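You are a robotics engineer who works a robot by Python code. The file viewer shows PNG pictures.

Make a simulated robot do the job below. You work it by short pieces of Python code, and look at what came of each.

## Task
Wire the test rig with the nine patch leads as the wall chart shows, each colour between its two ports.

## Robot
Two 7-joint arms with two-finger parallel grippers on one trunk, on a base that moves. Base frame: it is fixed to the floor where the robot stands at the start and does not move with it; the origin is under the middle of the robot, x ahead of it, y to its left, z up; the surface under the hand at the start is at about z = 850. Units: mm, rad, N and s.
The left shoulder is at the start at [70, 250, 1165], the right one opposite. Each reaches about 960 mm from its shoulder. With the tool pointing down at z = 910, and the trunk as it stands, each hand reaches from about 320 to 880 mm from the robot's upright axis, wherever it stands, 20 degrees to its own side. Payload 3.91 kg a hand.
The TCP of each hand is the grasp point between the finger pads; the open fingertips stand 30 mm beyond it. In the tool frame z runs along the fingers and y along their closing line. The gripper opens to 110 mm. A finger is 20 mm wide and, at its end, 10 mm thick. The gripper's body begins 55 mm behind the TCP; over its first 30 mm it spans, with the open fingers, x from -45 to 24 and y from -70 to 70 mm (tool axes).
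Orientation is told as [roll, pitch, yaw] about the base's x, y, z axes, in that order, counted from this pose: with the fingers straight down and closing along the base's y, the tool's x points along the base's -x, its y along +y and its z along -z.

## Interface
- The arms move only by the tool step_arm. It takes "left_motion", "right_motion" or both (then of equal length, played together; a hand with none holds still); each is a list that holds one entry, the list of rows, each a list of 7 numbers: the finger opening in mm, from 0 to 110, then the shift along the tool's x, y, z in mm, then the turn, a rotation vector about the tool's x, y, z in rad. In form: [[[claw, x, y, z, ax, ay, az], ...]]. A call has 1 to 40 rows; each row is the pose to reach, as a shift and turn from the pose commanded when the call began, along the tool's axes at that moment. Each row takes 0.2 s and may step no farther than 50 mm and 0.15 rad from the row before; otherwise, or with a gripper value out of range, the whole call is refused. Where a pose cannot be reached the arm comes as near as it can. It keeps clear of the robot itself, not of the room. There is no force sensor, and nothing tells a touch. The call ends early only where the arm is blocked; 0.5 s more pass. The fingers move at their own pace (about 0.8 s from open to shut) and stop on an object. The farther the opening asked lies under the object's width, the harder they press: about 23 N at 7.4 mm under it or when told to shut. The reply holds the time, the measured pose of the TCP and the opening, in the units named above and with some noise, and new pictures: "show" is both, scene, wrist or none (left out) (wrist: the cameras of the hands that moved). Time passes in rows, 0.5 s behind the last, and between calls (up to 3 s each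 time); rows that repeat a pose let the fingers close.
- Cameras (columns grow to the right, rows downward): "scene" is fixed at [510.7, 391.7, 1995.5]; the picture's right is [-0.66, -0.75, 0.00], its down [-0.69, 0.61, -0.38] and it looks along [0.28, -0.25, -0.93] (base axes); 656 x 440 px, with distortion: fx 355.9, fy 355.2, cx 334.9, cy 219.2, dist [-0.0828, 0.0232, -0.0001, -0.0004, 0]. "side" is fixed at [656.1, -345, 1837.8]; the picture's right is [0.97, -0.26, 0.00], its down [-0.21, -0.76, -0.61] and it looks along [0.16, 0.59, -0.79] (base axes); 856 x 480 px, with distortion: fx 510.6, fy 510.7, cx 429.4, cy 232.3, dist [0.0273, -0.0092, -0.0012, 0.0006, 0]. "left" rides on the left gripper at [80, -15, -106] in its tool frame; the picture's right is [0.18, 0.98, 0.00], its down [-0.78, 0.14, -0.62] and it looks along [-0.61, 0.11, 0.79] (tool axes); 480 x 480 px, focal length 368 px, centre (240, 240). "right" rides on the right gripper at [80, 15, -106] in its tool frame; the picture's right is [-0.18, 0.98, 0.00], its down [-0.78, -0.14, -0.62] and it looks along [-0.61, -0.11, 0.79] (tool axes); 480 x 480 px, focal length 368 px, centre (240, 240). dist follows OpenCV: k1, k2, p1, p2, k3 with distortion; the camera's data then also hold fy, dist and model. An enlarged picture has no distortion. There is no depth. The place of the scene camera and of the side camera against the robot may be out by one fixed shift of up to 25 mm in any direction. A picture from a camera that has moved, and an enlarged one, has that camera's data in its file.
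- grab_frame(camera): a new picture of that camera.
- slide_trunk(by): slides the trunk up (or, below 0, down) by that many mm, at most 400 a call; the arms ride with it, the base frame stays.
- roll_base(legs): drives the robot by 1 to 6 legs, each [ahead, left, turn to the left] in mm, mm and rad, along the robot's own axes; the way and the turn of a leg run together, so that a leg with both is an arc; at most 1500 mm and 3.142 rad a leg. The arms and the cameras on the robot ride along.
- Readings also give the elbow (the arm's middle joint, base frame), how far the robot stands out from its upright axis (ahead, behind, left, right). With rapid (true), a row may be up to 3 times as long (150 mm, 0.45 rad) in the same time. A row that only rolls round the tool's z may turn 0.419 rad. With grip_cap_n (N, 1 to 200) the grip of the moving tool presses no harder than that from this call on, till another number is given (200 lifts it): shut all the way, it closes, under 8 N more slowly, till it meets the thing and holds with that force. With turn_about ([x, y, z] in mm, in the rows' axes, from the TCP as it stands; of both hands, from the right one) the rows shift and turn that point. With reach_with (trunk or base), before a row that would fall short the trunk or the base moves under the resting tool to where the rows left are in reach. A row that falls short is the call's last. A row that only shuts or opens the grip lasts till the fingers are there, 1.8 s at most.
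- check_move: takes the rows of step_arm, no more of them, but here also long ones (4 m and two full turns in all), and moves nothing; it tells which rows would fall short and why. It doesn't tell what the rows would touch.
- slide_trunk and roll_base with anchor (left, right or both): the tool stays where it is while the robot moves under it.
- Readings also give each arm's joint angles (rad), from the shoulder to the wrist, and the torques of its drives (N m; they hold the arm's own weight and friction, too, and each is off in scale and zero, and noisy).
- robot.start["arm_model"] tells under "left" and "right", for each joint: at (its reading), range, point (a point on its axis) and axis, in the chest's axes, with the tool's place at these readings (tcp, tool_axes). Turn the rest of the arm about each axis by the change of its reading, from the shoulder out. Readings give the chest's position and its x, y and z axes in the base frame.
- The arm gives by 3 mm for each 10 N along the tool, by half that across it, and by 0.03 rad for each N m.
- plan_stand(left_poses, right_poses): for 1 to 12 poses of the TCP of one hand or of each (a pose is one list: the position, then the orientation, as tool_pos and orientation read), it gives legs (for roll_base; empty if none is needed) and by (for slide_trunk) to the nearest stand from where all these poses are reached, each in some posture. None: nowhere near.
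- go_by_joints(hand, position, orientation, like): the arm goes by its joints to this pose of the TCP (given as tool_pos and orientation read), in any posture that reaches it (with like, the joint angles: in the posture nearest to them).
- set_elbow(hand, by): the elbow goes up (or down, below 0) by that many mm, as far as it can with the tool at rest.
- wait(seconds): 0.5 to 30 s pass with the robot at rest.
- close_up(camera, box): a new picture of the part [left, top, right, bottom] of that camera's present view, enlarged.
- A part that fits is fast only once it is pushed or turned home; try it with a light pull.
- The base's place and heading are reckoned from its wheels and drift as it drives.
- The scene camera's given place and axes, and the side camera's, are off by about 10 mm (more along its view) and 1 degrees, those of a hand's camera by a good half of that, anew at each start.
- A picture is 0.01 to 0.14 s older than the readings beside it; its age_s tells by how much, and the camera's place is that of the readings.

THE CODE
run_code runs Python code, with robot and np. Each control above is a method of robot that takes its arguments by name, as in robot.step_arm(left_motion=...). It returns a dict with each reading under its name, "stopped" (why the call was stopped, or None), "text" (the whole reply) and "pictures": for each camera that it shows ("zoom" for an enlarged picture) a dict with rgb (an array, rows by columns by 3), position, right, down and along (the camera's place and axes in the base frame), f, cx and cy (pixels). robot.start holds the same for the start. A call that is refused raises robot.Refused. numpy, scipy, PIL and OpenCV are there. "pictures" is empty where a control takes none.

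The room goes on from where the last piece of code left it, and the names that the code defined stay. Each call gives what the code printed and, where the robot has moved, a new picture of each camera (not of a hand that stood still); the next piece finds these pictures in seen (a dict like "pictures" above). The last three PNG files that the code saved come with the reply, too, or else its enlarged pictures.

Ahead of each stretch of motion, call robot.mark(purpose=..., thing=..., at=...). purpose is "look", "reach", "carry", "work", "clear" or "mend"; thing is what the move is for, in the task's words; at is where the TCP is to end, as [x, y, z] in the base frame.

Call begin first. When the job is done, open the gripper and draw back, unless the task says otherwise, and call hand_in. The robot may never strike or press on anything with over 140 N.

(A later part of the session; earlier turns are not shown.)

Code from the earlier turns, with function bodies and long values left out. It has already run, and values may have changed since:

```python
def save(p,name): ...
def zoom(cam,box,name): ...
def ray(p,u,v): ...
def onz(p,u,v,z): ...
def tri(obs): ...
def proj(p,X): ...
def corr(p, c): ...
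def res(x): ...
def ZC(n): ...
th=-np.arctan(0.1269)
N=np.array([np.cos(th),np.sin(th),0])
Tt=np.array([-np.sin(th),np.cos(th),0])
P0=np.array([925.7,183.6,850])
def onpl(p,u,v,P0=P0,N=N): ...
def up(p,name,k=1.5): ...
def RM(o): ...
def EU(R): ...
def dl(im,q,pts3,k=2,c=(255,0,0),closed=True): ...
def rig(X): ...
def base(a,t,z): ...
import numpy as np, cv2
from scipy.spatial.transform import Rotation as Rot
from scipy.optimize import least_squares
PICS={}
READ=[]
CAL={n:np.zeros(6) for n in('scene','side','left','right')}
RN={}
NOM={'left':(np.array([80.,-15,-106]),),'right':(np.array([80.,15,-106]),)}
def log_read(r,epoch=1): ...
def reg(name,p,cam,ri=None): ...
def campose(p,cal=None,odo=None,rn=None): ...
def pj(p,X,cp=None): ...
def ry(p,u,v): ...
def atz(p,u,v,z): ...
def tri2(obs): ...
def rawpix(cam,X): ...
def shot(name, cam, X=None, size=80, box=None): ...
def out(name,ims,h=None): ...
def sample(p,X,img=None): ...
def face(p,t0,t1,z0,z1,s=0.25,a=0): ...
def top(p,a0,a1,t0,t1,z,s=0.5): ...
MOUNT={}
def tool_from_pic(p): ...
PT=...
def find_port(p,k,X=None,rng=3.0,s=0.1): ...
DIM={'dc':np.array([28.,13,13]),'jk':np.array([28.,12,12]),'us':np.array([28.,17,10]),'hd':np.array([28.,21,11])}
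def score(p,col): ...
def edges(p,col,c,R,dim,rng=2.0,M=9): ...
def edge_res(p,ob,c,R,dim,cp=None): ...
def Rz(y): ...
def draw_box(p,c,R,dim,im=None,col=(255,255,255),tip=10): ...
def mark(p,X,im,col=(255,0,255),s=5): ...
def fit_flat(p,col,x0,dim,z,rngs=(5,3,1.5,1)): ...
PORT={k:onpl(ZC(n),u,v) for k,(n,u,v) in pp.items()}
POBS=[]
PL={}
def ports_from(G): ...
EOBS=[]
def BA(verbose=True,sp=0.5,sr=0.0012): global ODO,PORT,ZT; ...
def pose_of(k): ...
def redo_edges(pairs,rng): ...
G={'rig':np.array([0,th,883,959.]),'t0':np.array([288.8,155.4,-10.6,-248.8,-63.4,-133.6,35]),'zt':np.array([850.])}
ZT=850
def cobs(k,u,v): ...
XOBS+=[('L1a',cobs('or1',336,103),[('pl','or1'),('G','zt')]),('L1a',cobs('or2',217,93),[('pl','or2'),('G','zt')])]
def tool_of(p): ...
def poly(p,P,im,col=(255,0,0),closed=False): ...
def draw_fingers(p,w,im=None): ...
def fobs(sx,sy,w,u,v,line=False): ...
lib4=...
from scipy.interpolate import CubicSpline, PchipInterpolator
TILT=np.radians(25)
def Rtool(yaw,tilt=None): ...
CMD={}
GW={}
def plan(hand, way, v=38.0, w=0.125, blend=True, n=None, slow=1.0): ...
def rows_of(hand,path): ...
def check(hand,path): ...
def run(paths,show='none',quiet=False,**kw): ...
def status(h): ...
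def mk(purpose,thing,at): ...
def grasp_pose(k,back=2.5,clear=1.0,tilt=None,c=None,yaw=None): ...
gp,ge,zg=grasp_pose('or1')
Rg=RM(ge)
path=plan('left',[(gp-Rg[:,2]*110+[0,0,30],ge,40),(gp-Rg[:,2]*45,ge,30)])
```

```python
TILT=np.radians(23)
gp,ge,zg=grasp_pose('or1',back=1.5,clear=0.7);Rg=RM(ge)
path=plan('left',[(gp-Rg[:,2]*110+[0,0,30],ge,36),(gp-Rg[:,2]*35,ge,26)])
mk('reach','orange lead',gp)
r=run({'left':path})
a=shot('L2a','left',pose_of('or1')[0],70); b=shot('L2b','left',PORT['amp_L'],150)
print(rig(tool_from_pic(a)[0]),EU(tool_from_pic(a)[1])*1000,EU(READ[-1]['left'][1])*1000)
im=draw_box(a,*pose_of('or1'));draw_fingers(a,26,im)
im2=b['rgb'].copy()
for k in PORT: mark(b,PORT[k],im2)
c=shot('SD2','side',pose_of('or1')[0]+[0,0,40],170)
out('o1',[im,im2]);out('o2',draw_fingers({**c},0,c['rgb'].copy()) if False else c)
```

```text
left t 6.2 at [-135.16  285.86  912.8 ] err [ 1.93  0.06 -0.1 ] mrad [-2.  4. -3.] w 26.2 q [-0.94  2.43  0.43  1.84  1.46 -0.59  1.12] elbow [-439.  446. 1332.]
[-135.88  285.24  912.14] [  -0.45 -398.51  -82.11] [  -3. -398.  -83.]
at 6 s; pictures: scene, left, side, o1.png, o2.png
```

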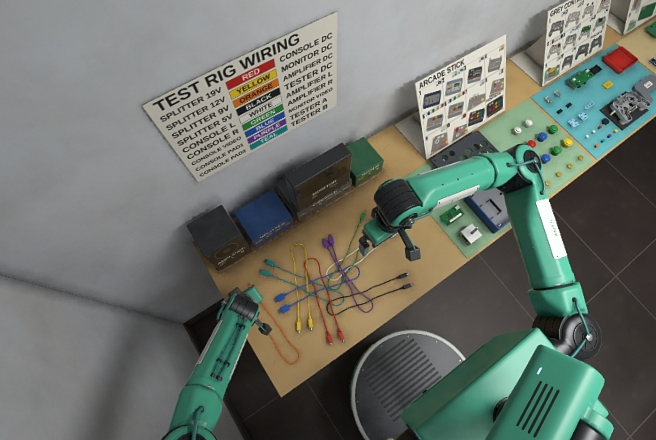

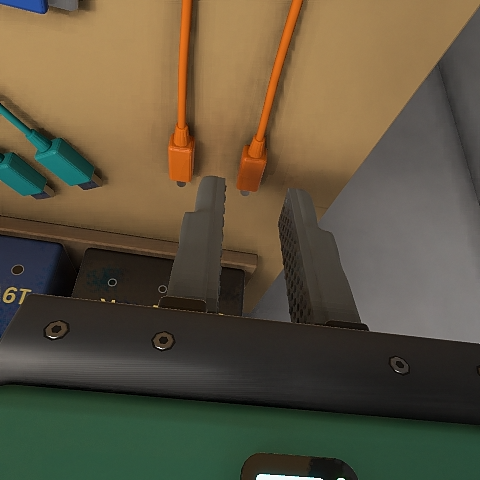

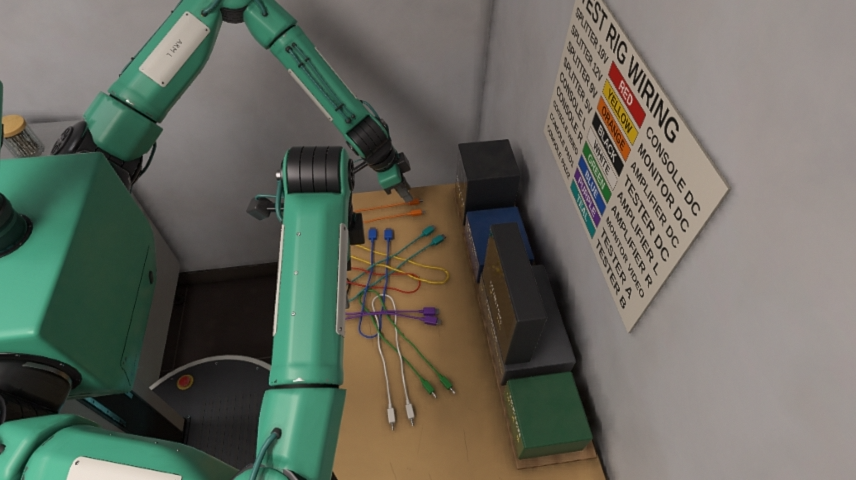

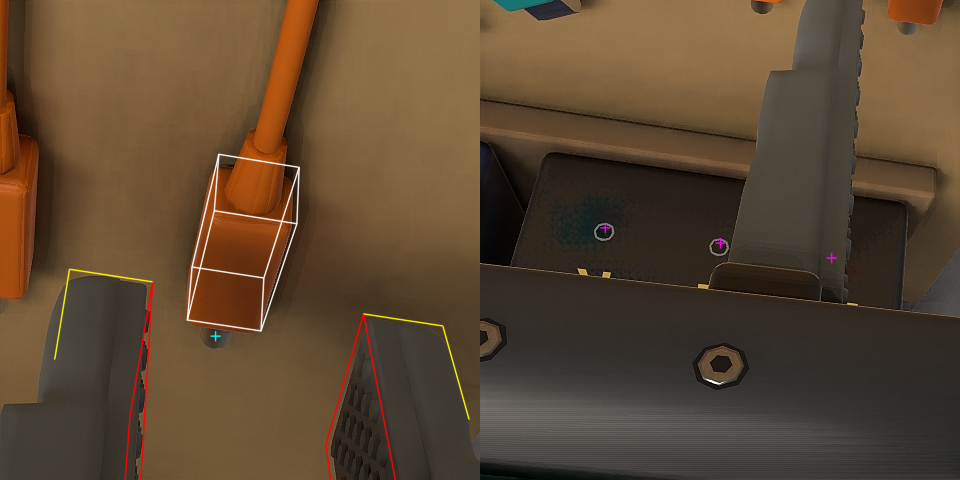

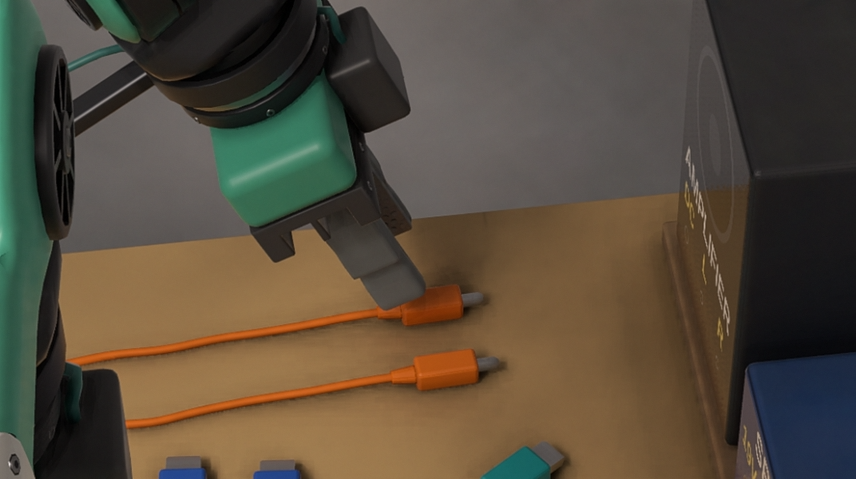

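```python
print(rig(tool_from_pic(reg('tmp',seen['left'],'left'))[0]),EU(tool_from_pic(PICS['tmp'])[1])*1000)
for i in range(3):
    p=reg('tmp',robot.grab_frame(camera='left')['pictures']['left'],'left'); print(rig(tool_from_pic(p)[0]),EU(tool_from_pic(p)[1])*1000,p['age_s'])
shot('L2c','left',pose_of('or2')[0],70);shot('L2d','left',(pose_of('te1')[0]+pose_of('te2')[0])/2,85);shot('L2e','left',PORT['sp19'],60);shot('L2f','left',(PORT['amp_L']+PORT['amp_R'])/2,60)
print(rig(tool_from_pic(PICS['L2c'])[0]),READ[-1]['chest'])
def add_ports(n,ks,rng=2.5,qmin=0.6,show=True):
    for k in ks:
        POBS[:]=[o for o in POBS if (o[0],o[1])!=(n,k)]
        uv,q,d=find_port(PICS[n],k,rng=rng)
        if show: print(n,k,round(q,2),d)
        if q>qmin: POBS.append((n,k,uv))
add_ports('L2f',['amp_L','amp_R']);add_ports('L2e',['sp19'])
pr=[('L2a','or1'),('L2c','or2'),('L2d','te1'),('L2d','te2')]
for rg in(2,1): redo_edges(pr,rg); BA(2*(rg==1))
ims=[]
for n in('L2a','L2c','L2d'):
    im=PICS[n]['rgb'].copy()
    for a,k,ob in EOBS:
        if a==n: 
            draw_box(PICS[n],*pose_of(k),im)
            for o in ob: cv2.circle(im,(int(o[3]),int(o[4])),2,(0,255,0),-1)
    ims.append(im)
out('o1',ims)
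```

```text
[-135.88  285.24  912.14] [  -0.45 -398.51  -82.11]
[-135.88  285.24  912.14] [  -0.45 -398.51  -82.11] 0.049
[-135.88  285.24  912.14] [  -0.45 -398.51  -82.11] 0.049
[-135.88  285.24  912.14] [  -0.45 -398.51  -82.11] 0.049
[-135.88  285.24  912.14] [ 161.6  222.1 1164.4]
L2f amp_L 0.8 [-0.22  1.38]
L2f amp_R 0.84 [-0.02  1.34]
L2e sp19 0.88 [0.37 1.25]
rms 0.363 it 1
scene [  2.87  -0.28 -12.69] [0.12 0.27 0.13] +- [5.23 3.49 2.26] [0.17 0.26 0.08]
side [  9.45  -3.02 -11.82] [-0.09 -0.15  0.08] +- [3.02 2.05 2.36] [0.11 0.14 0.08]
left [ 6.74 -4.83 -2.87] [ 0.15 -0.67  0.72] +- [0.76 0.37 1.43] [0.09 0.1  0.08]
right [-7.27 -4.73  0.95] [-0.    0.52 -0.57] +- [0.64 0.35 1.39] [0.1  0.13 0.08]
odo [0.21 0.87] -0.08 rig [ -2.91  -0.12 887.22 961.9 ] -6.99 +- [1.48 0.   1.19 1.64] t0 [ 282.69  150.44  -14.35 -251.52  -66.85 -136.76   34.95] zt [849.82] [1.26]
{'dc': [25.2, 11.4, 10.4], 'jk': [25.0, 11.5, 10.1], 'us': [25.5, 15.4, 10.2], 'hd': [25.4, 17.8, 10.9]}
{('left', 0): [0.3, 0.4, -0.3, 1.0, 1.0, 0.8], ('left', 1): [0.2, -0.2, 0.5, -0.7, -1.3, -0.1], ('left', 2): [-0.2, 0.0, 0.0, -0.2, 0.2, -0.7], ('right', 0): [-0.3, -0.4, -0.1, -0.8, 0.7, 0.1], ('right', 1): [0.1, 0.1, -0.1, 0.0, -0.2, 0.8]}
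worst [(1.3, 'FR2:x'), (1.0, 'L2c:or2'), (0.8, 'r1:bk1'), (0.8, 'l2:bk2'), (0.8, 'g4:bk2'), (0.8, 'FR1:x')]
at 6 s; pictures: o1.png
```

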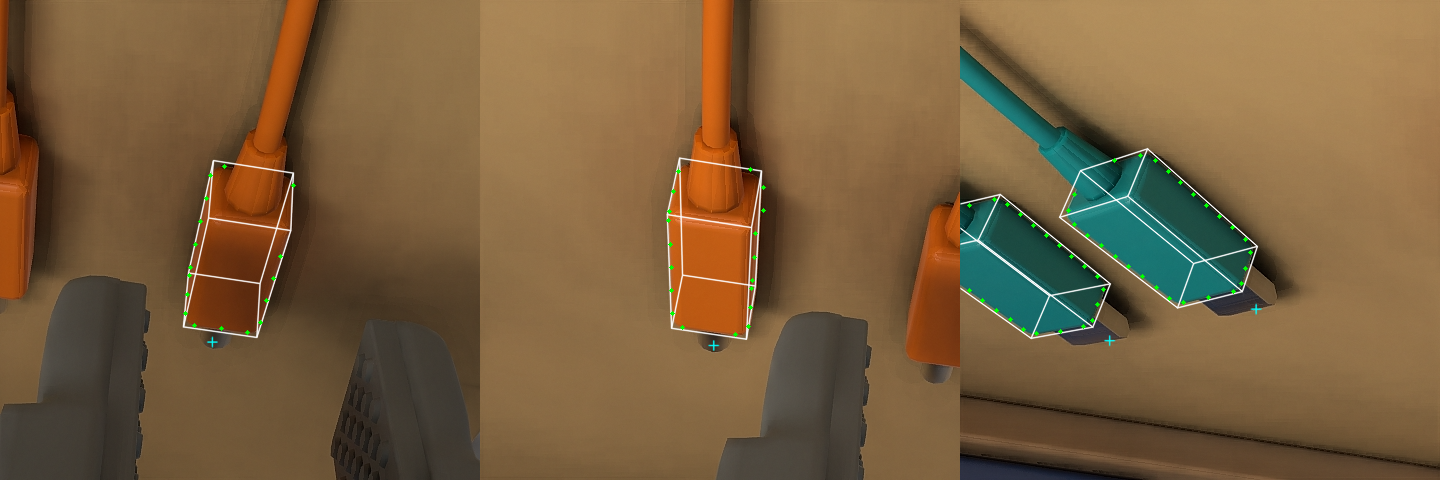

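```python
OFF={}
def meas(h):
    p=reg('m_'+h,robot.grab_frame(camera=h)['pictures'][h],h); pt,Rt=tool_from_pic(p)
    OFF[h]=(pt-CMD[h][0],Rt@CMD[h][1].T); return pt,Rt
def cor(h,p,e):
    R=OFF[h][1].T@RM(e); ee=EU(R); ee[2]=e[2]+(ee[2]-e[2]+np.pi)%(2*np.pi)-np.pi
    return np.array(p)-OFF[h][0],ee
meas('left')
gp,ge,zg=grasp_pose('or1',back=1.5,clear=0.8);print(rig(gp),zg)
p,e=cor('left',gp,ge)
path=plan('left',[(p,e,24)],v=20); path+=[(p,RM(e),0)]
print(len(path))
r=run({'left':path})
pt,Rt=meas('left');print(rig(pt)-rig(gp),(EU(Rt)-ge)*1000)
a=shot('L3a','left',pose_of('or1')[0],50);c=shot('SD3','side',pose_of('or1')[0]+[0,0,20],100)
out('o1',[a,draw_box(a,*pose_of('or1'))]);out('o2',draw_box(c,*pose_of('or1')))
```

```text
[-123.79  285.57  882.14] 29.449257153358896
5
left t 7.9 at [-125.35  284.79  884.4 ] err [-0.35 -1.34  1.51] mrad [ 2.  3. -1.] w 11.0 q [-1.01  2.45  0.44  1.79  1.41 -0.56  1.17] elbow [-425.  440. 1316.]
[-1.48  0.34  1.73] [ 3.21  2.31 -1.5 ]
at 8 s; pictures: scene, left, side, o1.png, o2.png
```

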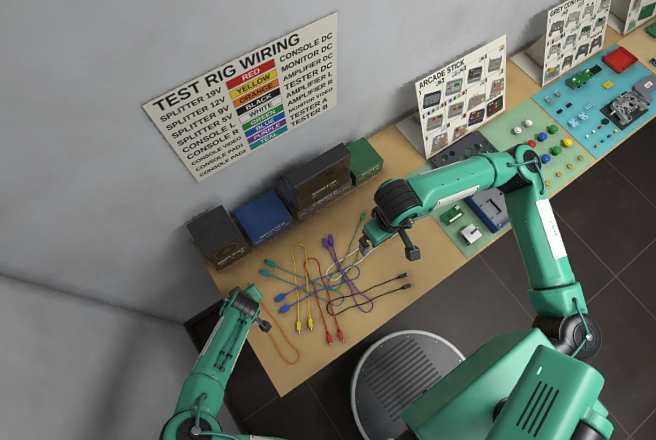

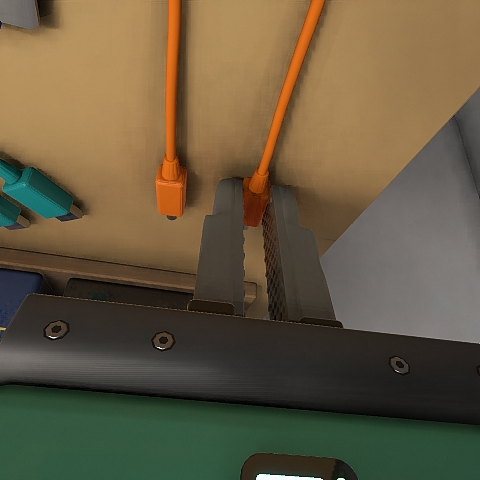

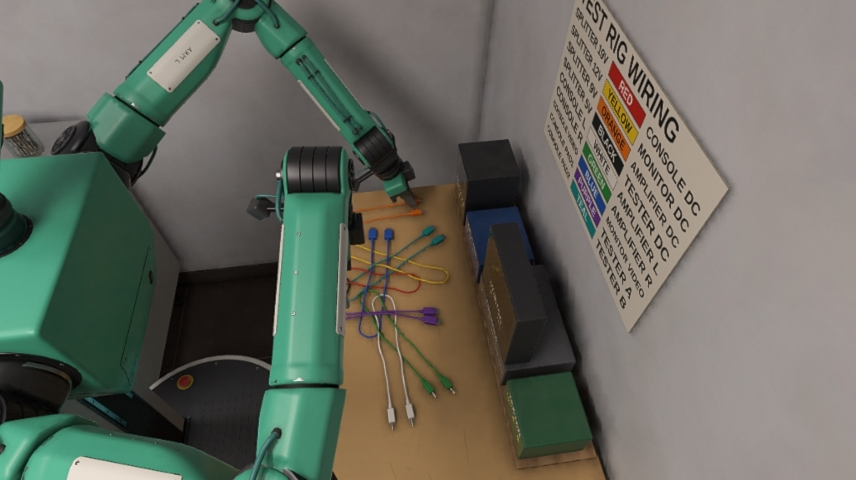

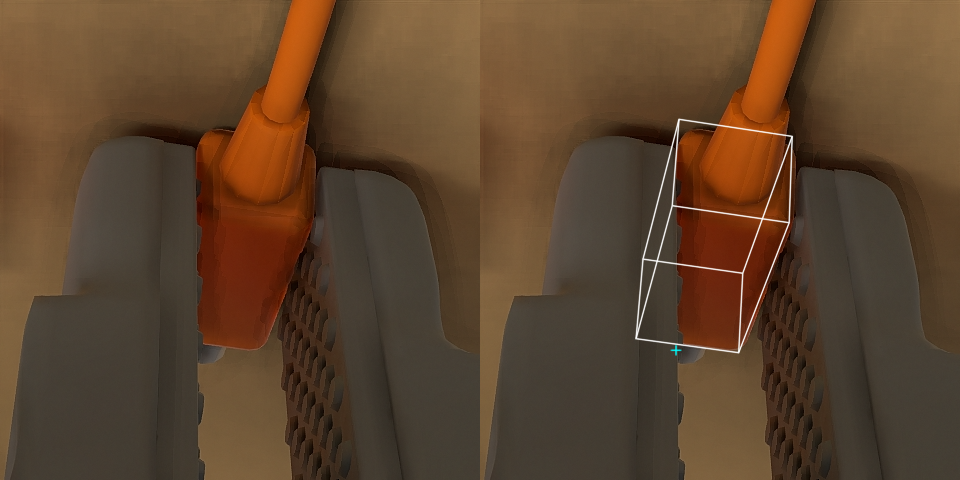

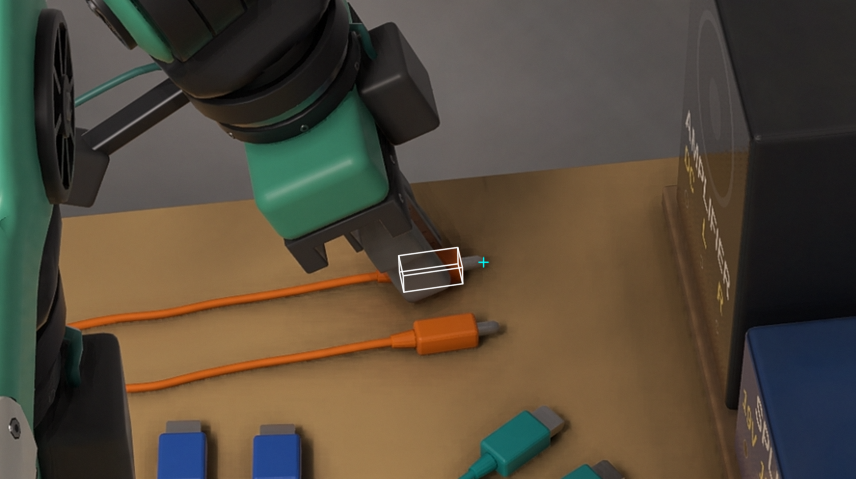

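```python
shot('L3c','left',pose_of('or2')[0],50);shot('L3d','left',(pose_of('te1')[0]+pose_of('te2')[0])/2,75)
pr=[('L3c','or2'),('L3d','te1'),('L3d','te2')]
for rg in(2,1): redo_edges(pr,rg); BA(2*(rg==1))
pt,Rt=tool_of(PICS['L3a']);print('true-ish',rig(pt),'cmd',rig(CMD['left'][0]),'read',rig(READ[-1]['left'][0]))
def finger_mask(p,hand,w,pose=None,grow=1.2):
    pt,Rt=pose if pose is not None else tool_of(p); m=np.zeros(p['rgb'].shape[:2],np.uint8)
    for s in(-1,1):
        for (z0,z1,th_) in((10,30+grow,10),(-55,12,15)):
            C=np.array([[x,s*y,z] for x in(-10-grow,10+grow) for y in(w/2-grow*0.6,w/2+th_+grow) for z in(z0,z1)])
            cv2.fillConvexPoly(m,cv2.convexHull(np.round(pj(p,pt+C@Rt.T)).astype(np.int32)),1)
    return m
def hand_edges(p,col,c,R,dim,w,pose,rng=2):
    ob=edges(p,col,c,R,dim,rng,M=25); m=finger_mask(p,None,w,pose)
    return ob[m[ob[:,4].astype(int),ob[:,3].astype(int)]==0]
a=PICS['L3a'];dim=DIM['dc'];c0,_,_=pose_of('or1')
def inh(x):
    cl=np.array([x[0],x[3],x[1]]); Rl=Rot.from_rotvec([0,x[2],0]).as_matrix()@RM([0,-TILT,0]).T
    return cl,Rl
cl=Rt.T@(c0-pt);print(cl)
x=np.array([cl[0],cl[2],0,0])
for rg in(2,1):
    cl,Rl=inh(x); ob=hand_edges(a,'or',pt+Rt@cl,Rt@Rl,dim,11,(pt,Rt),rg)
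    def f(x):
        cl,Rl=inh(x); c=pt+Rt@cl; R=Rt@Rl
        return np.r_[edge_res(a,ob,c,R,dim)/2,(c[2]-ZT-dim[2]/2)/0.3,R[2,0]/0.005,x[3]/0.5]
    s=least_squares(f,x,loss='soft_l1',x_scale=[1,1,.05,1]);x=s.x;print(x,len(ob),np.median(abs(s.fun)))
cl,Rl=inh(x);im=draw_box(a,pt+Rt@cl,Rt@Rl,dim)
for o in ob: cv2.circle(im,(int(o[3]),int(o[4])),2,(0,255,0),-1)
c=PICS['SD3'];im2=draw_box(c,pt+Rt@cl,Rt@Rl,dim)
out('o1',[im,im2[190:350,360:520]])
HOLD={'left':x.copy()}
```

```text
rms 0.367 it 1
scene [  3.44  -0.48 -12.86] [0.13 0.31 0.13] +- [5.21 3.48 2.18] [0.17 0.26 0.08]
side [  9.43  -2.69 -12.23] [-0.08 -0.15  0.09] +- [3.   2.   2.28] [0.11 0.14 0.08]
left [ 6.76 -4.83 -2.86] [ 0.16 -0.68  0.72] +- [0.72 0.34 1.39] [0.08 0.1  0.07]
right [-7.27 -4.8   0.9 ] [-0.02  0.53 -0.59] +- [0.6  0.34 1.35] [0.09 0.12 0.08]
odo [0.3  0.98] -0.08 rig [ -3.24  -0.12 887.48 962.23] -6.99 +- [1.41 0.   1.04 1.54] t0 [ 282.67  150.51  -14.18 -251.16  -66.63 -136.48   34.92] zt [850.1] [1.11]
{'dc': [25.1, 11.4, 10.5], 'jk': [25.0, 11.5, 10.1], 'us': [25.5, 15.4, 10.3], 'hd': [25.3, 17.8, 10.9]}
{('left', 0): [0.3, 0.4, -0.3, 0.9, 1.0, 0.8], ('left', 1): [0.1, -0.2, 0.5, -0.7, -1.3, -0.1], ('left', 2): [-0.4, 0.0, 0.2, -0.2, 0.2, -0.9], ('left', 3): [0.2, -0.1, -0.2, -0.1, -0.1, 0.3], ('right', 0): [-0.3, -0.4, -0.1, -0.8, 0.6, 0.0], ('right', 1): [0.0, 0.2, -0.1, 0.0, -0.2, 0.8]}
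worst [(1.6, 'L3c:or2'), (1.2, 'FR2:x'), (1.0, 'L2c:or2'), (0.8, 'r1:bk1'), (0.8, 'l2:bk2'), (0.8, 'g4:bk2')]
true-ish [-125.09  285.85  883.65] cmd [-125.    286.13  882.89] read [-125.35  284.79  884.4 ]
[-1.9  -0.43 31.53]
[-1.48 31.18 -0.   -0.  ] 6 0.48875486433194926
[-1.69 31.36 -0.   -0.  ] 5 0.23707862691890735
at 8 s; pictures: o1.png
```

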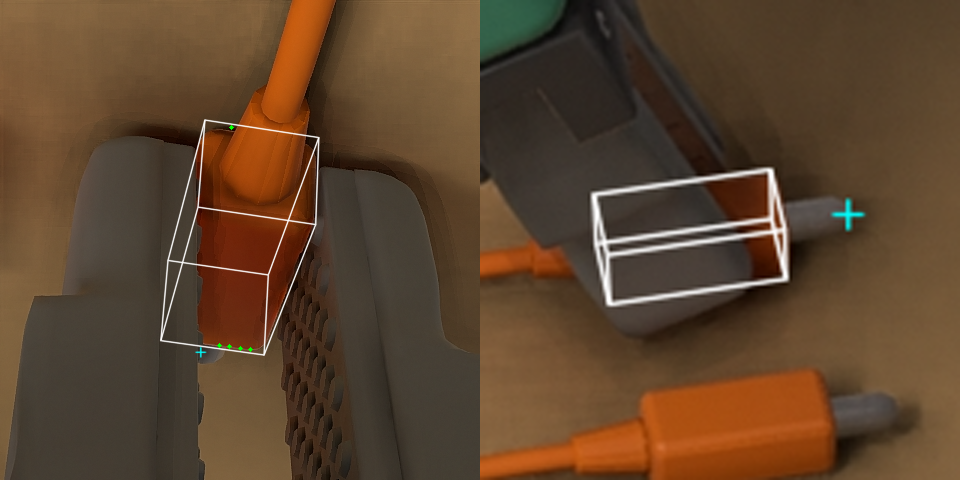

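```python
TIP={'dc':9.5,'jk':13.,'us':10.,'hd':8.}
def nrm(): y=G['rig'][1]; return np.array([np.cos(y),np.sin(y),0])
def ins_pose(h,port,gap,dt=0,dz=0):
    cl,Rl=inh(HOLD[h]); R=Rz(G['rig'][1])@Rl.T; n=nrm()
    c=PORT[port]-n*(12.5+TIP[PT[port]]+gap)+Tt*dt+[0,0,dz]
    return c-R@cl,EU(R)
def plug_now(h,pose):
    cl,Rl=inh(HOLD[h]); return pose[0]+pose[1]@cl,pose[1]@Rl
def tip_err(h,port,pose):
    c,R=plug_now(h,pose); tp=c+R[:,0]*(12.5+TIP[PT[port]]); d=tp-PORT[port]; n=nrm()
    return np.array([d@n,d@np.array([-n[1],n[0],0]),d[2]]),np.degrees(Rot.from_matrix(Rz(G['rig'][1]).T@R).as_rotvec())
def look(h,port,col,tag,size=50):
    a=shot(tag+'h',h,PORT[port]-nrm()*12,size); pose=tool_of(a); c,R=plug_now(h,pose); d=DIM[PT[port]]
    s=shot(tag+'s','side',PORT[port],60)
    ims=[]
    for p in(a,s):
        im=p['rgb'].copy(); k=1
        if p is s:
            u,v=pj(p,PORT[port]-nrm()*12); u=int(np.clip(u,80,p['rgb'].shape[1]-80));v=int(np.clip(v,80,p['rgb'].shape[0]-80))
            p=dict(p);p['rgb']=cv2.resize(p['rgb'][v-80:v+80,u-80:u+80],None,fx=3,fy=3,interpolation=cv2.INTER_CUBIC);p['f']*=3;p['cx']=(p['cx']-u+80)*3;p['cy']=(p['cy']-v+80)*3
            p={k:v for k,v in p.items() if not k.startswith('sc')};PICS[tag+'s']=p; im=p['rgb'].copy()
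        im=np.clip(255*(im/255.)**0.75,0,255).astype(np.uint8)
        draw_box(p,c,R,d,im,tip=TIP[PT[port]])
        for q in PORT: mark(p,PORT[q],im)
        ims.append(im)
    out('o1',ims); print('tip err',*tip_err(h,port,pose)); return pose
ip,ie=ins_pose('left','amp_DC',4); OFF['left']=(np.zeros(3),OFF['left'][1])
p,e=cor('left',ip,ie); p0=CMD['left'][0]
path=plan('left',[(p0+[0,0,27]+N*12,e,0),(p-N*22,e,0),(p,e,0)],v=25)
mk('carry','orange lead',ip);print(len(path))
r=run({'left':path}); meas('left')
look('left','amp_DC','or','L4')
shot('L4b','left',(PORT['amp_L']+PORT['amp_R'])/2,70);add_ports('L4b',['amp_L','amp_R']);out('o2',PICS['L4b'])
```

```text
7
left t 9.9 at [-44.64 283.44 918.8 ] err [-0.51  0.93  3.06] mrad [-1.  2.  2.] w 11.0 q [-1.09  2.51  0.57  1.52  1.74 -0.63  0.78] elbow [-400.  422. 1300.]
tip err [-4.45  0.7   2.65] [-0.19 -0.28  0.05]
L4b amp_L 0.82 [1.01 0.36]
L4b amp_R 0.83 [1.16 0.34]
at 10 s; pictures: scene, left, side, o1.png, o2.png
```

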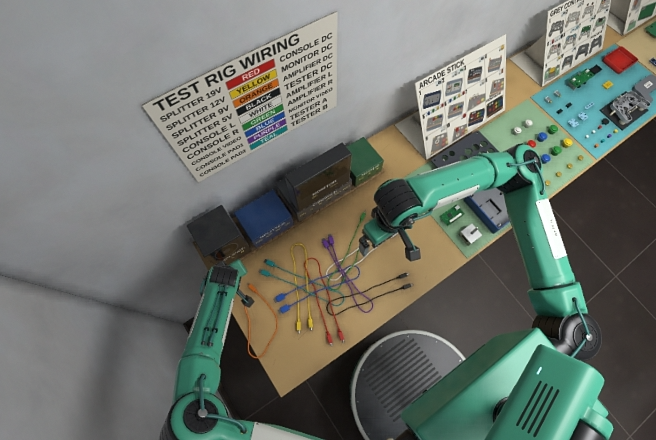

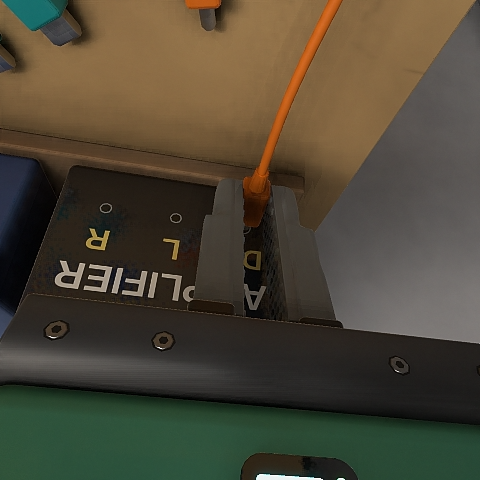

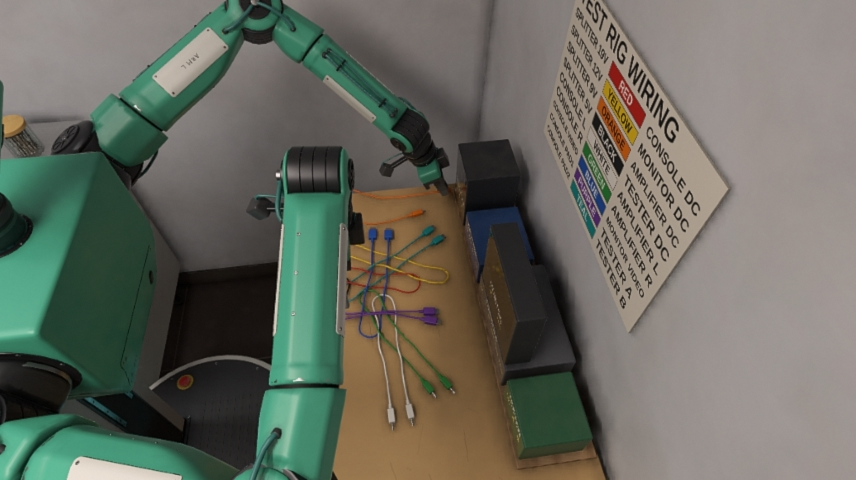

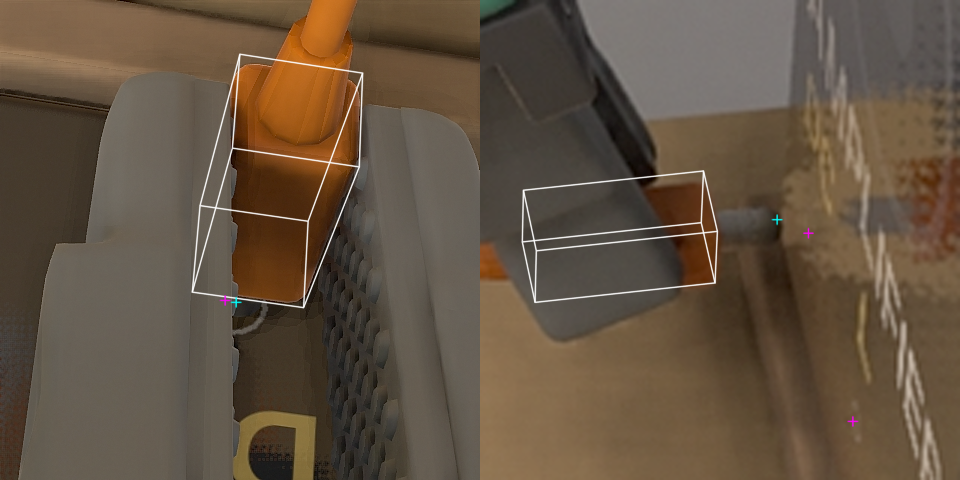

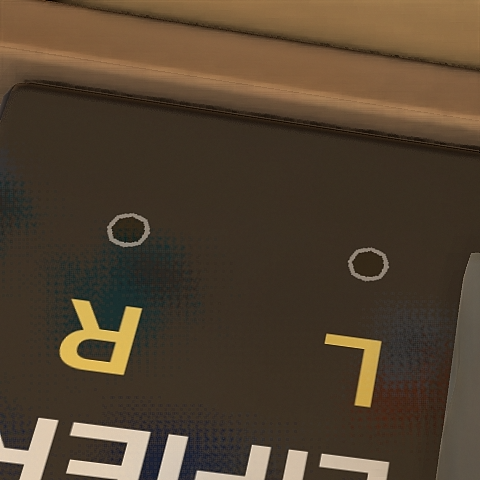

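```python
BA(2)
pose=look('left','amp_DC','or','L4')
add_ports('L4b',['amp_L','amp_R'])
print(rig(pose[0]),rig(CMD['left'][0]),READ[-1]['chest'],READ[-1]['tq']['left'])
s=shot('SD4','side',PORT['amp_R'],130)
out('o2',face(s,100,310,865,915,0.2,-3))
```

```text
rms 0.368 it 14
scene [  2.99  -0.54 -12.13] [0.14 0.28 0.15] +- [5.2  3.46 2.12] [0.17 0.26 0.08]
side [  9.74  -3.04 -11.57] [-0.09 -0.15  0.1 ] +- [3.   1.97 2.23] [0.11 0.14 0.08]
left [ 6.82 -4.99 -2.87] [ 0.13 -0.69  0.68] +- [0.71 0.33 1.38] [0.08 0.1  0.07]
right [-7.16 -4.8   0.92] [-0.02  0.5  -0.59] +- [0.59 0.33 1.35] [0.09 0.12 0.08]
odo [0.3  0.86] -0.09 rig [ -2.71  -0.12 887.38 962.1 ] -6.99 +- [1.37 0.   1.   1.52] t0 [ 283.05  150.75  -14.09 -251.28  -66.63 -136.55   34.95] zt [849.96] [1.09]
{'dc': [25.2, 11.4, 10.5], 'jk': [25.0, 11.5, 10.0], 'us': [25.5, 15.4, 10.3], 'hd': [25.4, 17.8, 10.9]}
{('left', 0): [0.3, 0.4, -0.3, 0.9, 1.0, 0.8], ('left', 1): [0.1, -0.1, 0.6, -0.7, -1.4, -0.1], ('left', 2): [-0.2, 0.3, 0.2, -0.1, 0.2, -0.7], ('left', 3): [0.3, 0.2, -0.2, -0.0, -0.1, 0.4], ('left', 4): [-0.3, -0.5, -0.0, -0.1, 0.1, -0.2], ('right', 0): [-0.2, -0.3, -0.2, -0.8, 0.7, 0.1], ('right', 1): [0.1, 0.2, -0.1, 0.0, -0.3, 0.8]}
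worst [(1.6, 'L3c:or2'), (1.3, 'FR2:x'), (1.1, 'L2c:or2'), (0.9, 'FL2:x'), (0.8, 'r1:bk1'), (0.8, 'l2:bk2')]
tip err [-5.18 -0.27  2.72] [-0.2  -0.28  0.03]
L4b amp_L 0.83 [-0.    0.01]
L4b amp_R 0.84 [ 0.02 -0.  ]
[-44.95 282.68 918.18] [-44.12 282.51 915.74] [ 162.   222.1 1164.4] [31.7   4.03  7.59 -3.29 -0.11  0.19  0.06]
at 10 s; pictures: o1.png, o2.png
```

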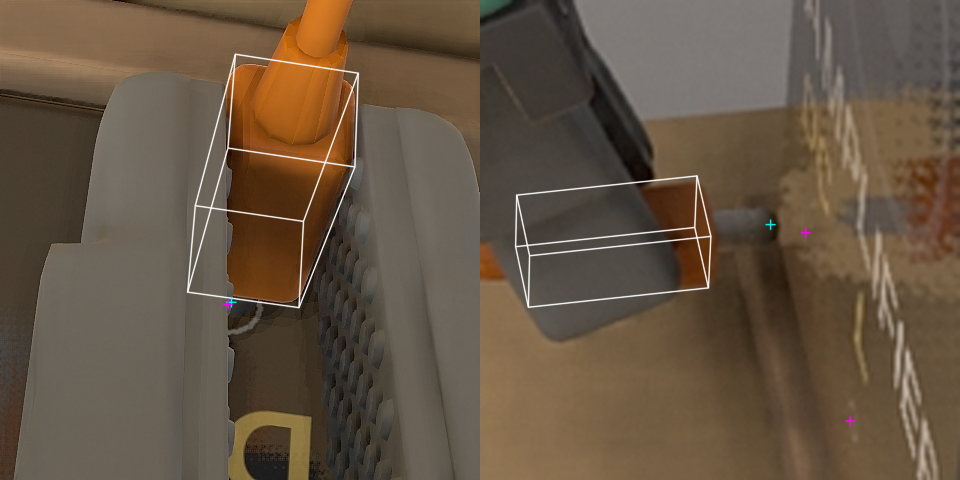

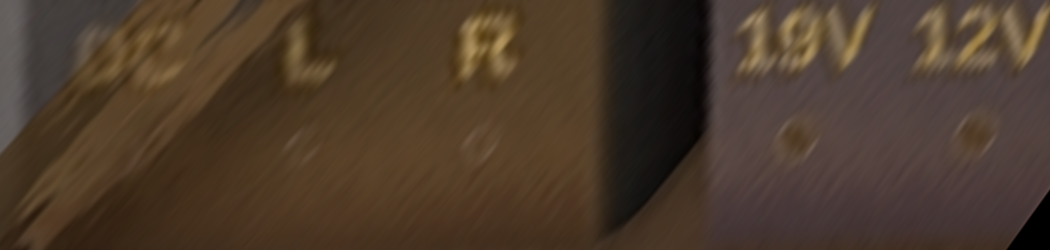

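```python
shot('SD4b','side',PORT['sp9'],110);shot('SD4c','side',PORT['con_R']+[0,0,20],130);shot('SD4d','side',PORT['tes_A'],110)
add_ports('SD4b',['sp19','sp12','sp9','sp5'],4,0.5);add_ports('SD4c',['con_DC','con_L','con_R','con_V','con_P1','con_P2'],5,0.5);add_ports('SD4d',['tes_DC','tes_A','tes_B'],5,0.5)
BA()
pose=tool_of(PICS['L4h']); err,ang=tip_err('left','amp_DC',pose);print(err,ang)
def nudge(h,d,g=None,n=2):
    p0,R=CMD[h]; g=GW[h] if g is None else g
    return [(p0+(nrm()*d[0]+Tt*d[1]+np.array([0,0,d[2]]))*f,R,g) for f in np.arange(1,n+1)/n]
r=run({'left':nudge('left',[-err[0]-1.5,-err[1],-err[2]],n=2)})
shot('L5b','left',(PORT['amp_L']+PORT['amp_R'])/2,70);add_ports('L5b',['amp_L','amp_R']);BA(0)
pose=look('left','amp_DC','or','L5');print(RN['left',len(READ)-1]);print(rig(pose[0])-rig(CMD['left'][0]))
```

```text
SD4b sp19 0.67 [-1.1   1.23]
SD4b sp12 0.74 [-1.12  1.26]
SD4b sp9 0.69 [-1.13  1.26]
SD4b sp5 0.71 [-1.08  1.32]
SD4c con_DC 0.73 [-1.26  1.52]
SD4c con_L 0.73 [-1.23  1.38]
SD4c con_R 0.73 [-1.37  1.84]
SD4c con_V 0.75 [-1.32  1.82]
SD4c con_P1 0.41 [1.13 1.87]
SD4c con_P2 0.0 [5. 5.]
SD4d tes_DC 0.81 [-1.16  1.84]
SD4d tes_A 0.8 [-1.25  2.29]
SD4d tes_B 0.8 [-1.17  2.27]
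rms 0.368 it 2
scene [  1.22   0.05 -12.06] [0.1  0.21 0.16] +- [4.99 2.96 2.12] [0.14 0.25 0.08]
side [  8.38  -2.78 -11.82] [-0.09 -0.22  0.1 ] +- [2.57 1.61 1.77] [0.07 0.12 0.08]
left [ 6.93 -5.05 -3.2 ] [ 0.14 -0.66  0.66] +- [0.7  0.33 1.36] [0.08 0.09 0.07]
right [-6.98 -4.68  0.61] [ 0.01  0.5  -0.58] +- [0.57 0.32 1.32] [0.09 0.12 0.08]
odo [0.3  0.74] -0.08 rig [ -2.73  -0.12 887.43 961.89] -6.96 +- [1.35 0.   1.   1.5 ] t0 [ 283.04  150.68  -14.27 -251.67  -66.86 -136.85   34.97] zt [850.16] [1.08]
{'dc': [25.2, 11.4, 10.4], 'jk': [25.0, 11.4, 10.2], 'us': [25.5, 15.4, 10.3], 'hd': [25.4, 17.8, 10.9]}
worst [(1.6, 'L3c:or2'), (1.6, 'FR2:x'), (1.1, 'L2c:or2'), (1.0, 'FL2:x'), (0.8, 'r1:bk1'), (0.8, 'l2:bk2')]
[-5.01 -0.23  2.61] [-0.19 -0.28 -0.  ]
left t 10.7 at [-41.52 281.92 916.  ] err [-0.9  -0.84  2.87] mrad [-1.  2.  2.] w 11.0 q [-1.1   2.51  0.58  1.51  1.74 -0.62  0.77] elbow [-394.  419. 1299.]
L5b amp_L 0.82 [1.25 1.98]
L5b amp_R 0.82 [1.45 1.96]
tip err [-1.94  0.3  -0.33] [-0.16 -0.34  0.05]
[-0.74 -0.71 -0.98  0.    0.   -0.  ]
[-0.85  0.76  2.36]
at 11 s; pictures: scene, left, side, o1.png
```

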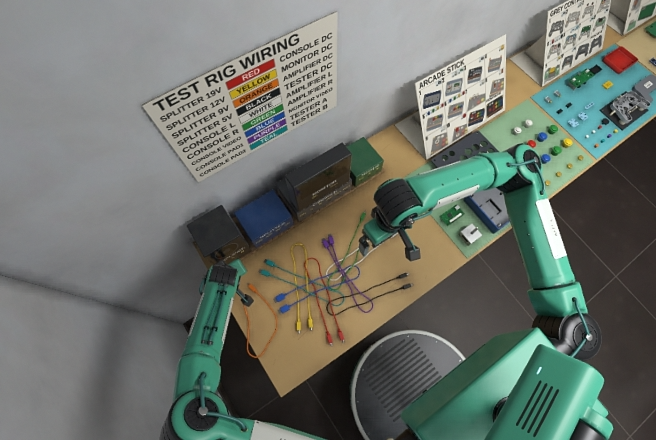

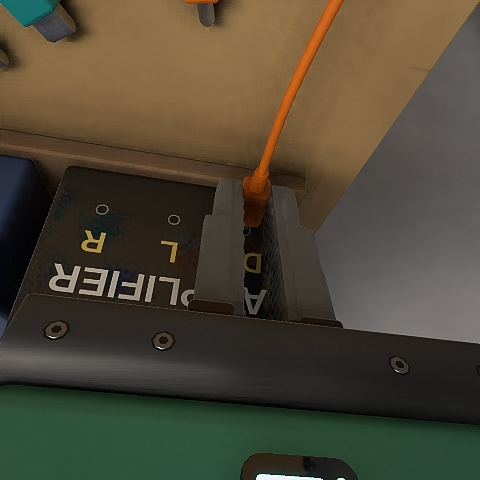

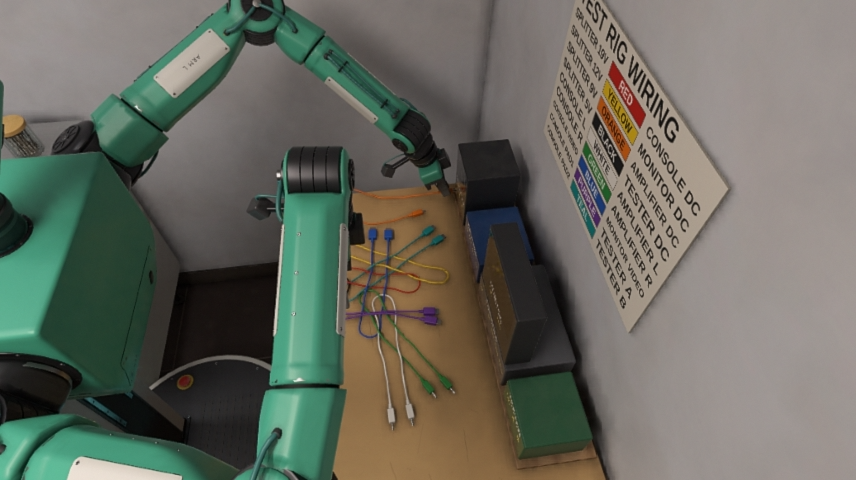

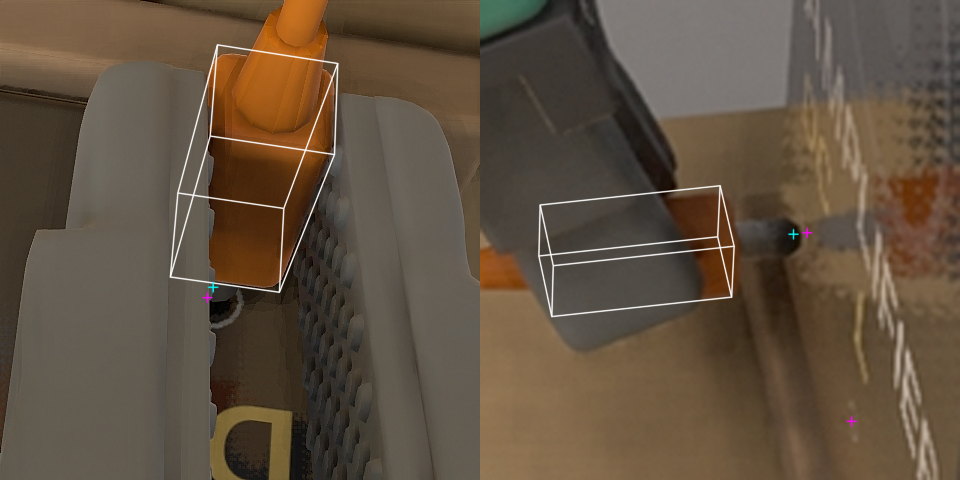

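```python
mk('work','orange lead',CMD['left'][0]+nrm()*13.5)
r=run({'left':nudge('left',[13.5,-0.3,0.2],n=5)})
shot('L6b','left',(PORT['amp_L']+PORT['amp_R'])/2,70);add_ports('L6b',['amp_L','amp_R'],4);BA(0,sp=0.7)
pose=look('left','amp_DC','or','L6');print(RN['left',len(READ)-1]);print(rig(pose[0])-rig(CMD['left'][0]),READ[-1]['tq']['left'],READ[-2]['tq']['left'])
```

```text
left t 12.0 at [-31.11 281.72 916.6 ] err [-3.99 -0.8   3.27] mrad [-1.  7. -0.] w 11.0 q [-1.13  2.52  0.61  1.46  1.78 -0.65  0.72] elbow [-392.  416. 1294.]
L6b amp_L 0.82 [ 0.34 -0.12]
L6b amp_R 0.83 [ 0.41 -0.15]
tip err [ 8.71 -0.06 -0.06] [-0.13  0.14  0.06]
[-0.21 -0.28  0.18 -0.    0.   -0.  ]
[-3.46  0.7   2.64] [33.26  4.27  7.71 -4.12 -1.04  1.45 -0.03] [31.28  3.73  7.19 -3.35 -0.14  0.33  0.09]
at 12 s; pictures: scene, left, side, o1.png
```

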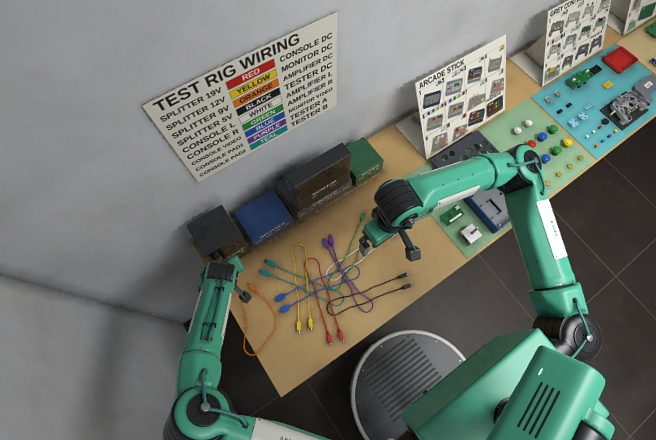

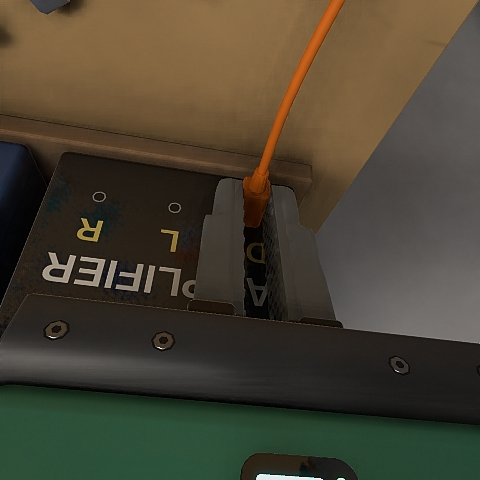

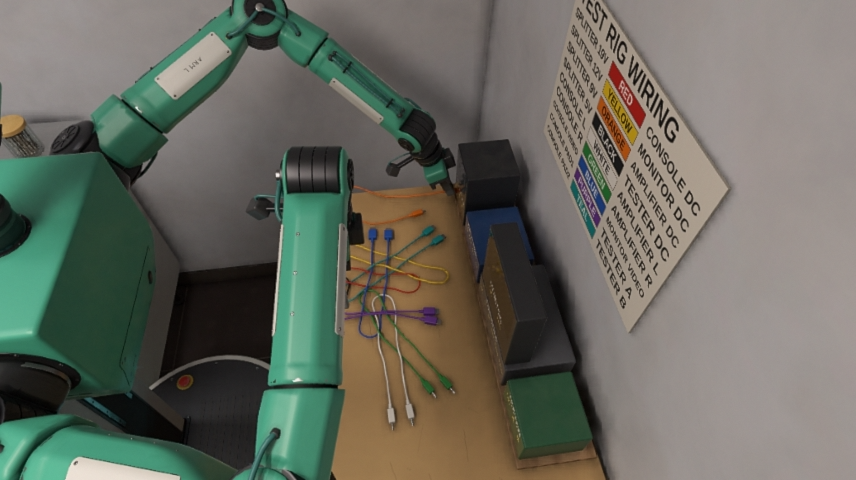

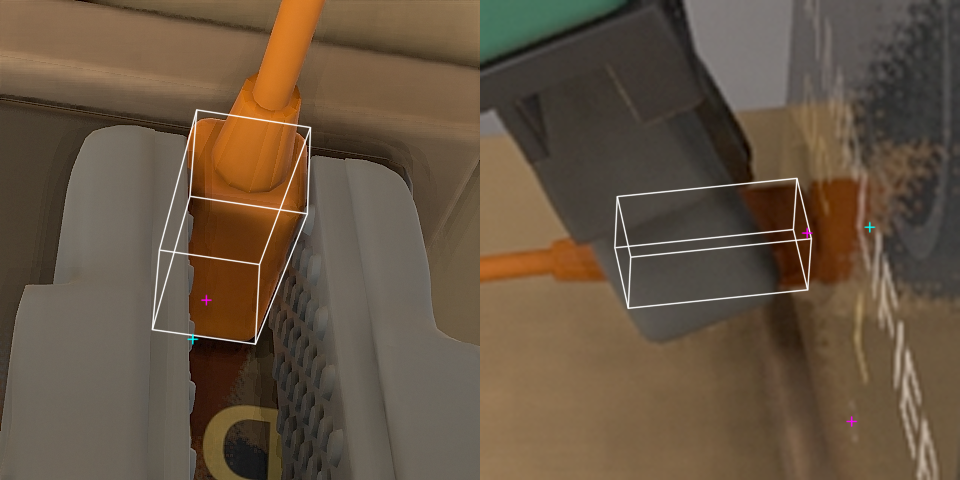

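```python
AM=robot.start['arm_model']
def fk(h,q):
    m=AM[h]; P=np.array(m['point'],float);A=np.array(m['axis'],float);A/=np.linalg.norm(A,axis=1)[:,None]; t=np.array(m['tcp'],float); R=np.array(m['tool_axes'],float).T
    for i in range(7):
        Q=Rot.from_rotvec(A[i]*(q[i]-m['at'][i])).as_matrix(); o=P[i].copy()
        P[i+1:]=(P[i+1:]-o)@Q.T+o; A[i+1:]=A[i+1:]@Q.T; t=Q@(t-o)+o; R=Q@R
    return P,A,t,R
def force(h,i0,i1=-1):
    P,A,t,R=fk(h,READ[i1]['q'][h]); x=t+R[:,2]*30
    J=np.cross(A,x-P)/1000; d=READ[i1]['tq'][h]-READ[i0]['tq'][h]; w=1/np.array([1.2,1.2,.7,.6,.15,.15,.1])
    return np.linalg.lstsq(J*w[:,None],d*w,rcond=None)[0]
print(force('left',5,6),force('left',4,5))
def settle(h,port,tag,nb,col,size=70,pic=True):
    if nb:
        shot(tag+'b',h,np.mean([PORT[k] for k in nb],0),size);add_ports(tag+'b',nb,4,show=False);BA(0,sp=0.7)
    if pic: pose=look(h,port,col,tag)
    else: pose=tool_of(PICS[tag+'b']); print('tip err',*tip_err(h,port,pose))
    print('true-cmd',rig(pose[0])-rig(CMD[h][0])); return pose
r=run({'left':nudge('left',[3,0,0],n=2)})
pose=settle('left','amp_DC','L7',['amp_L','amp_R'],'or');print(force('left',5))
```

```text
[ 7.84 -0.02 -2.  ] [ 1.37 -0.1  -1.6 ]
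left t 12.5 at [-30.8  281.66 916.9 ] err [-6.68 -0.87  3.57] mrad [ 2. 15. -1.] w 11.0 q [-1.14  2.52  0.61  1.44  1.8  -0.66  0.7 ] elbow [-392.  413. 1289.]
tip err [ 8.85 -0.12 -0.19] [-0.06  0.56  0.1 ]
true-cmd [-5.92  0.51  2.62]
[17.25  1.96 -2.38]
at 13 s; pictures: scene, side, o1.png
```

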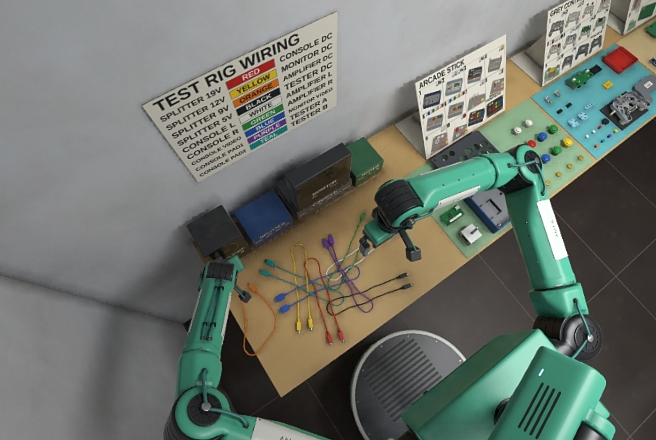

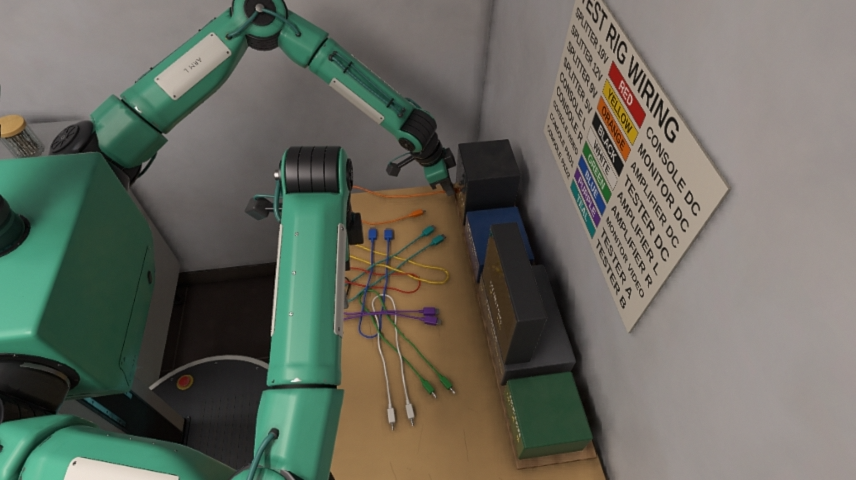

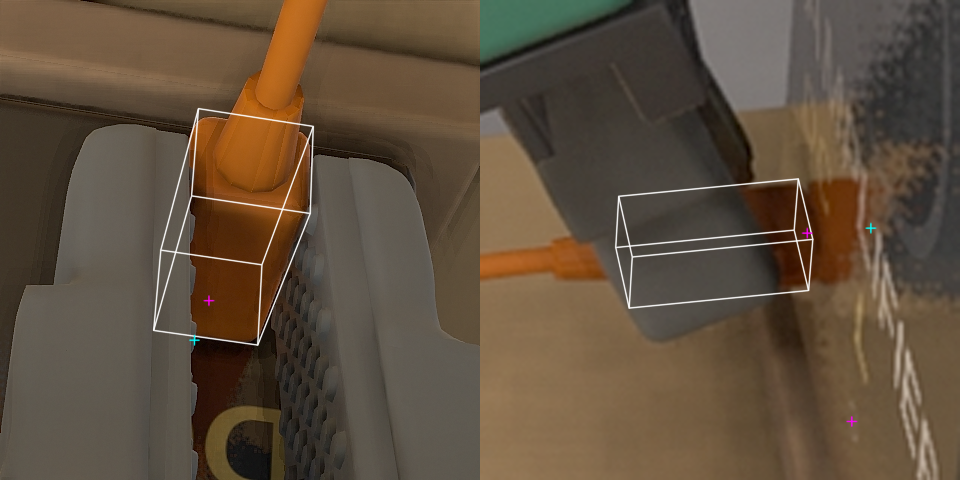

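```python
r=run({'left':nudge('left',[-6.6,0,0],n=2)})
pose=settle('left','amp_DC','L8',['amp_L','amp_R'],'or');print(force('left',5))
```

```text
left t 13.2 at [-31.1  281.63 916.6 ] err [-0.38 -0.88  3.27] mrad [1. 4. 1.] w 11.0 q [-1.12  2.52  0.6   1.46  1.78 -0.64  0.73] elbow [-394.  413. 1292.]
tip err [ 8.8  -0.11 -0.09] [-0.09 -0.03  0.1 ]
true-cmd [0.49 0.58 2.27]
[ 3.72 -2.21  0.09]
at 13 s; pictures: scene, side, o1.png
```

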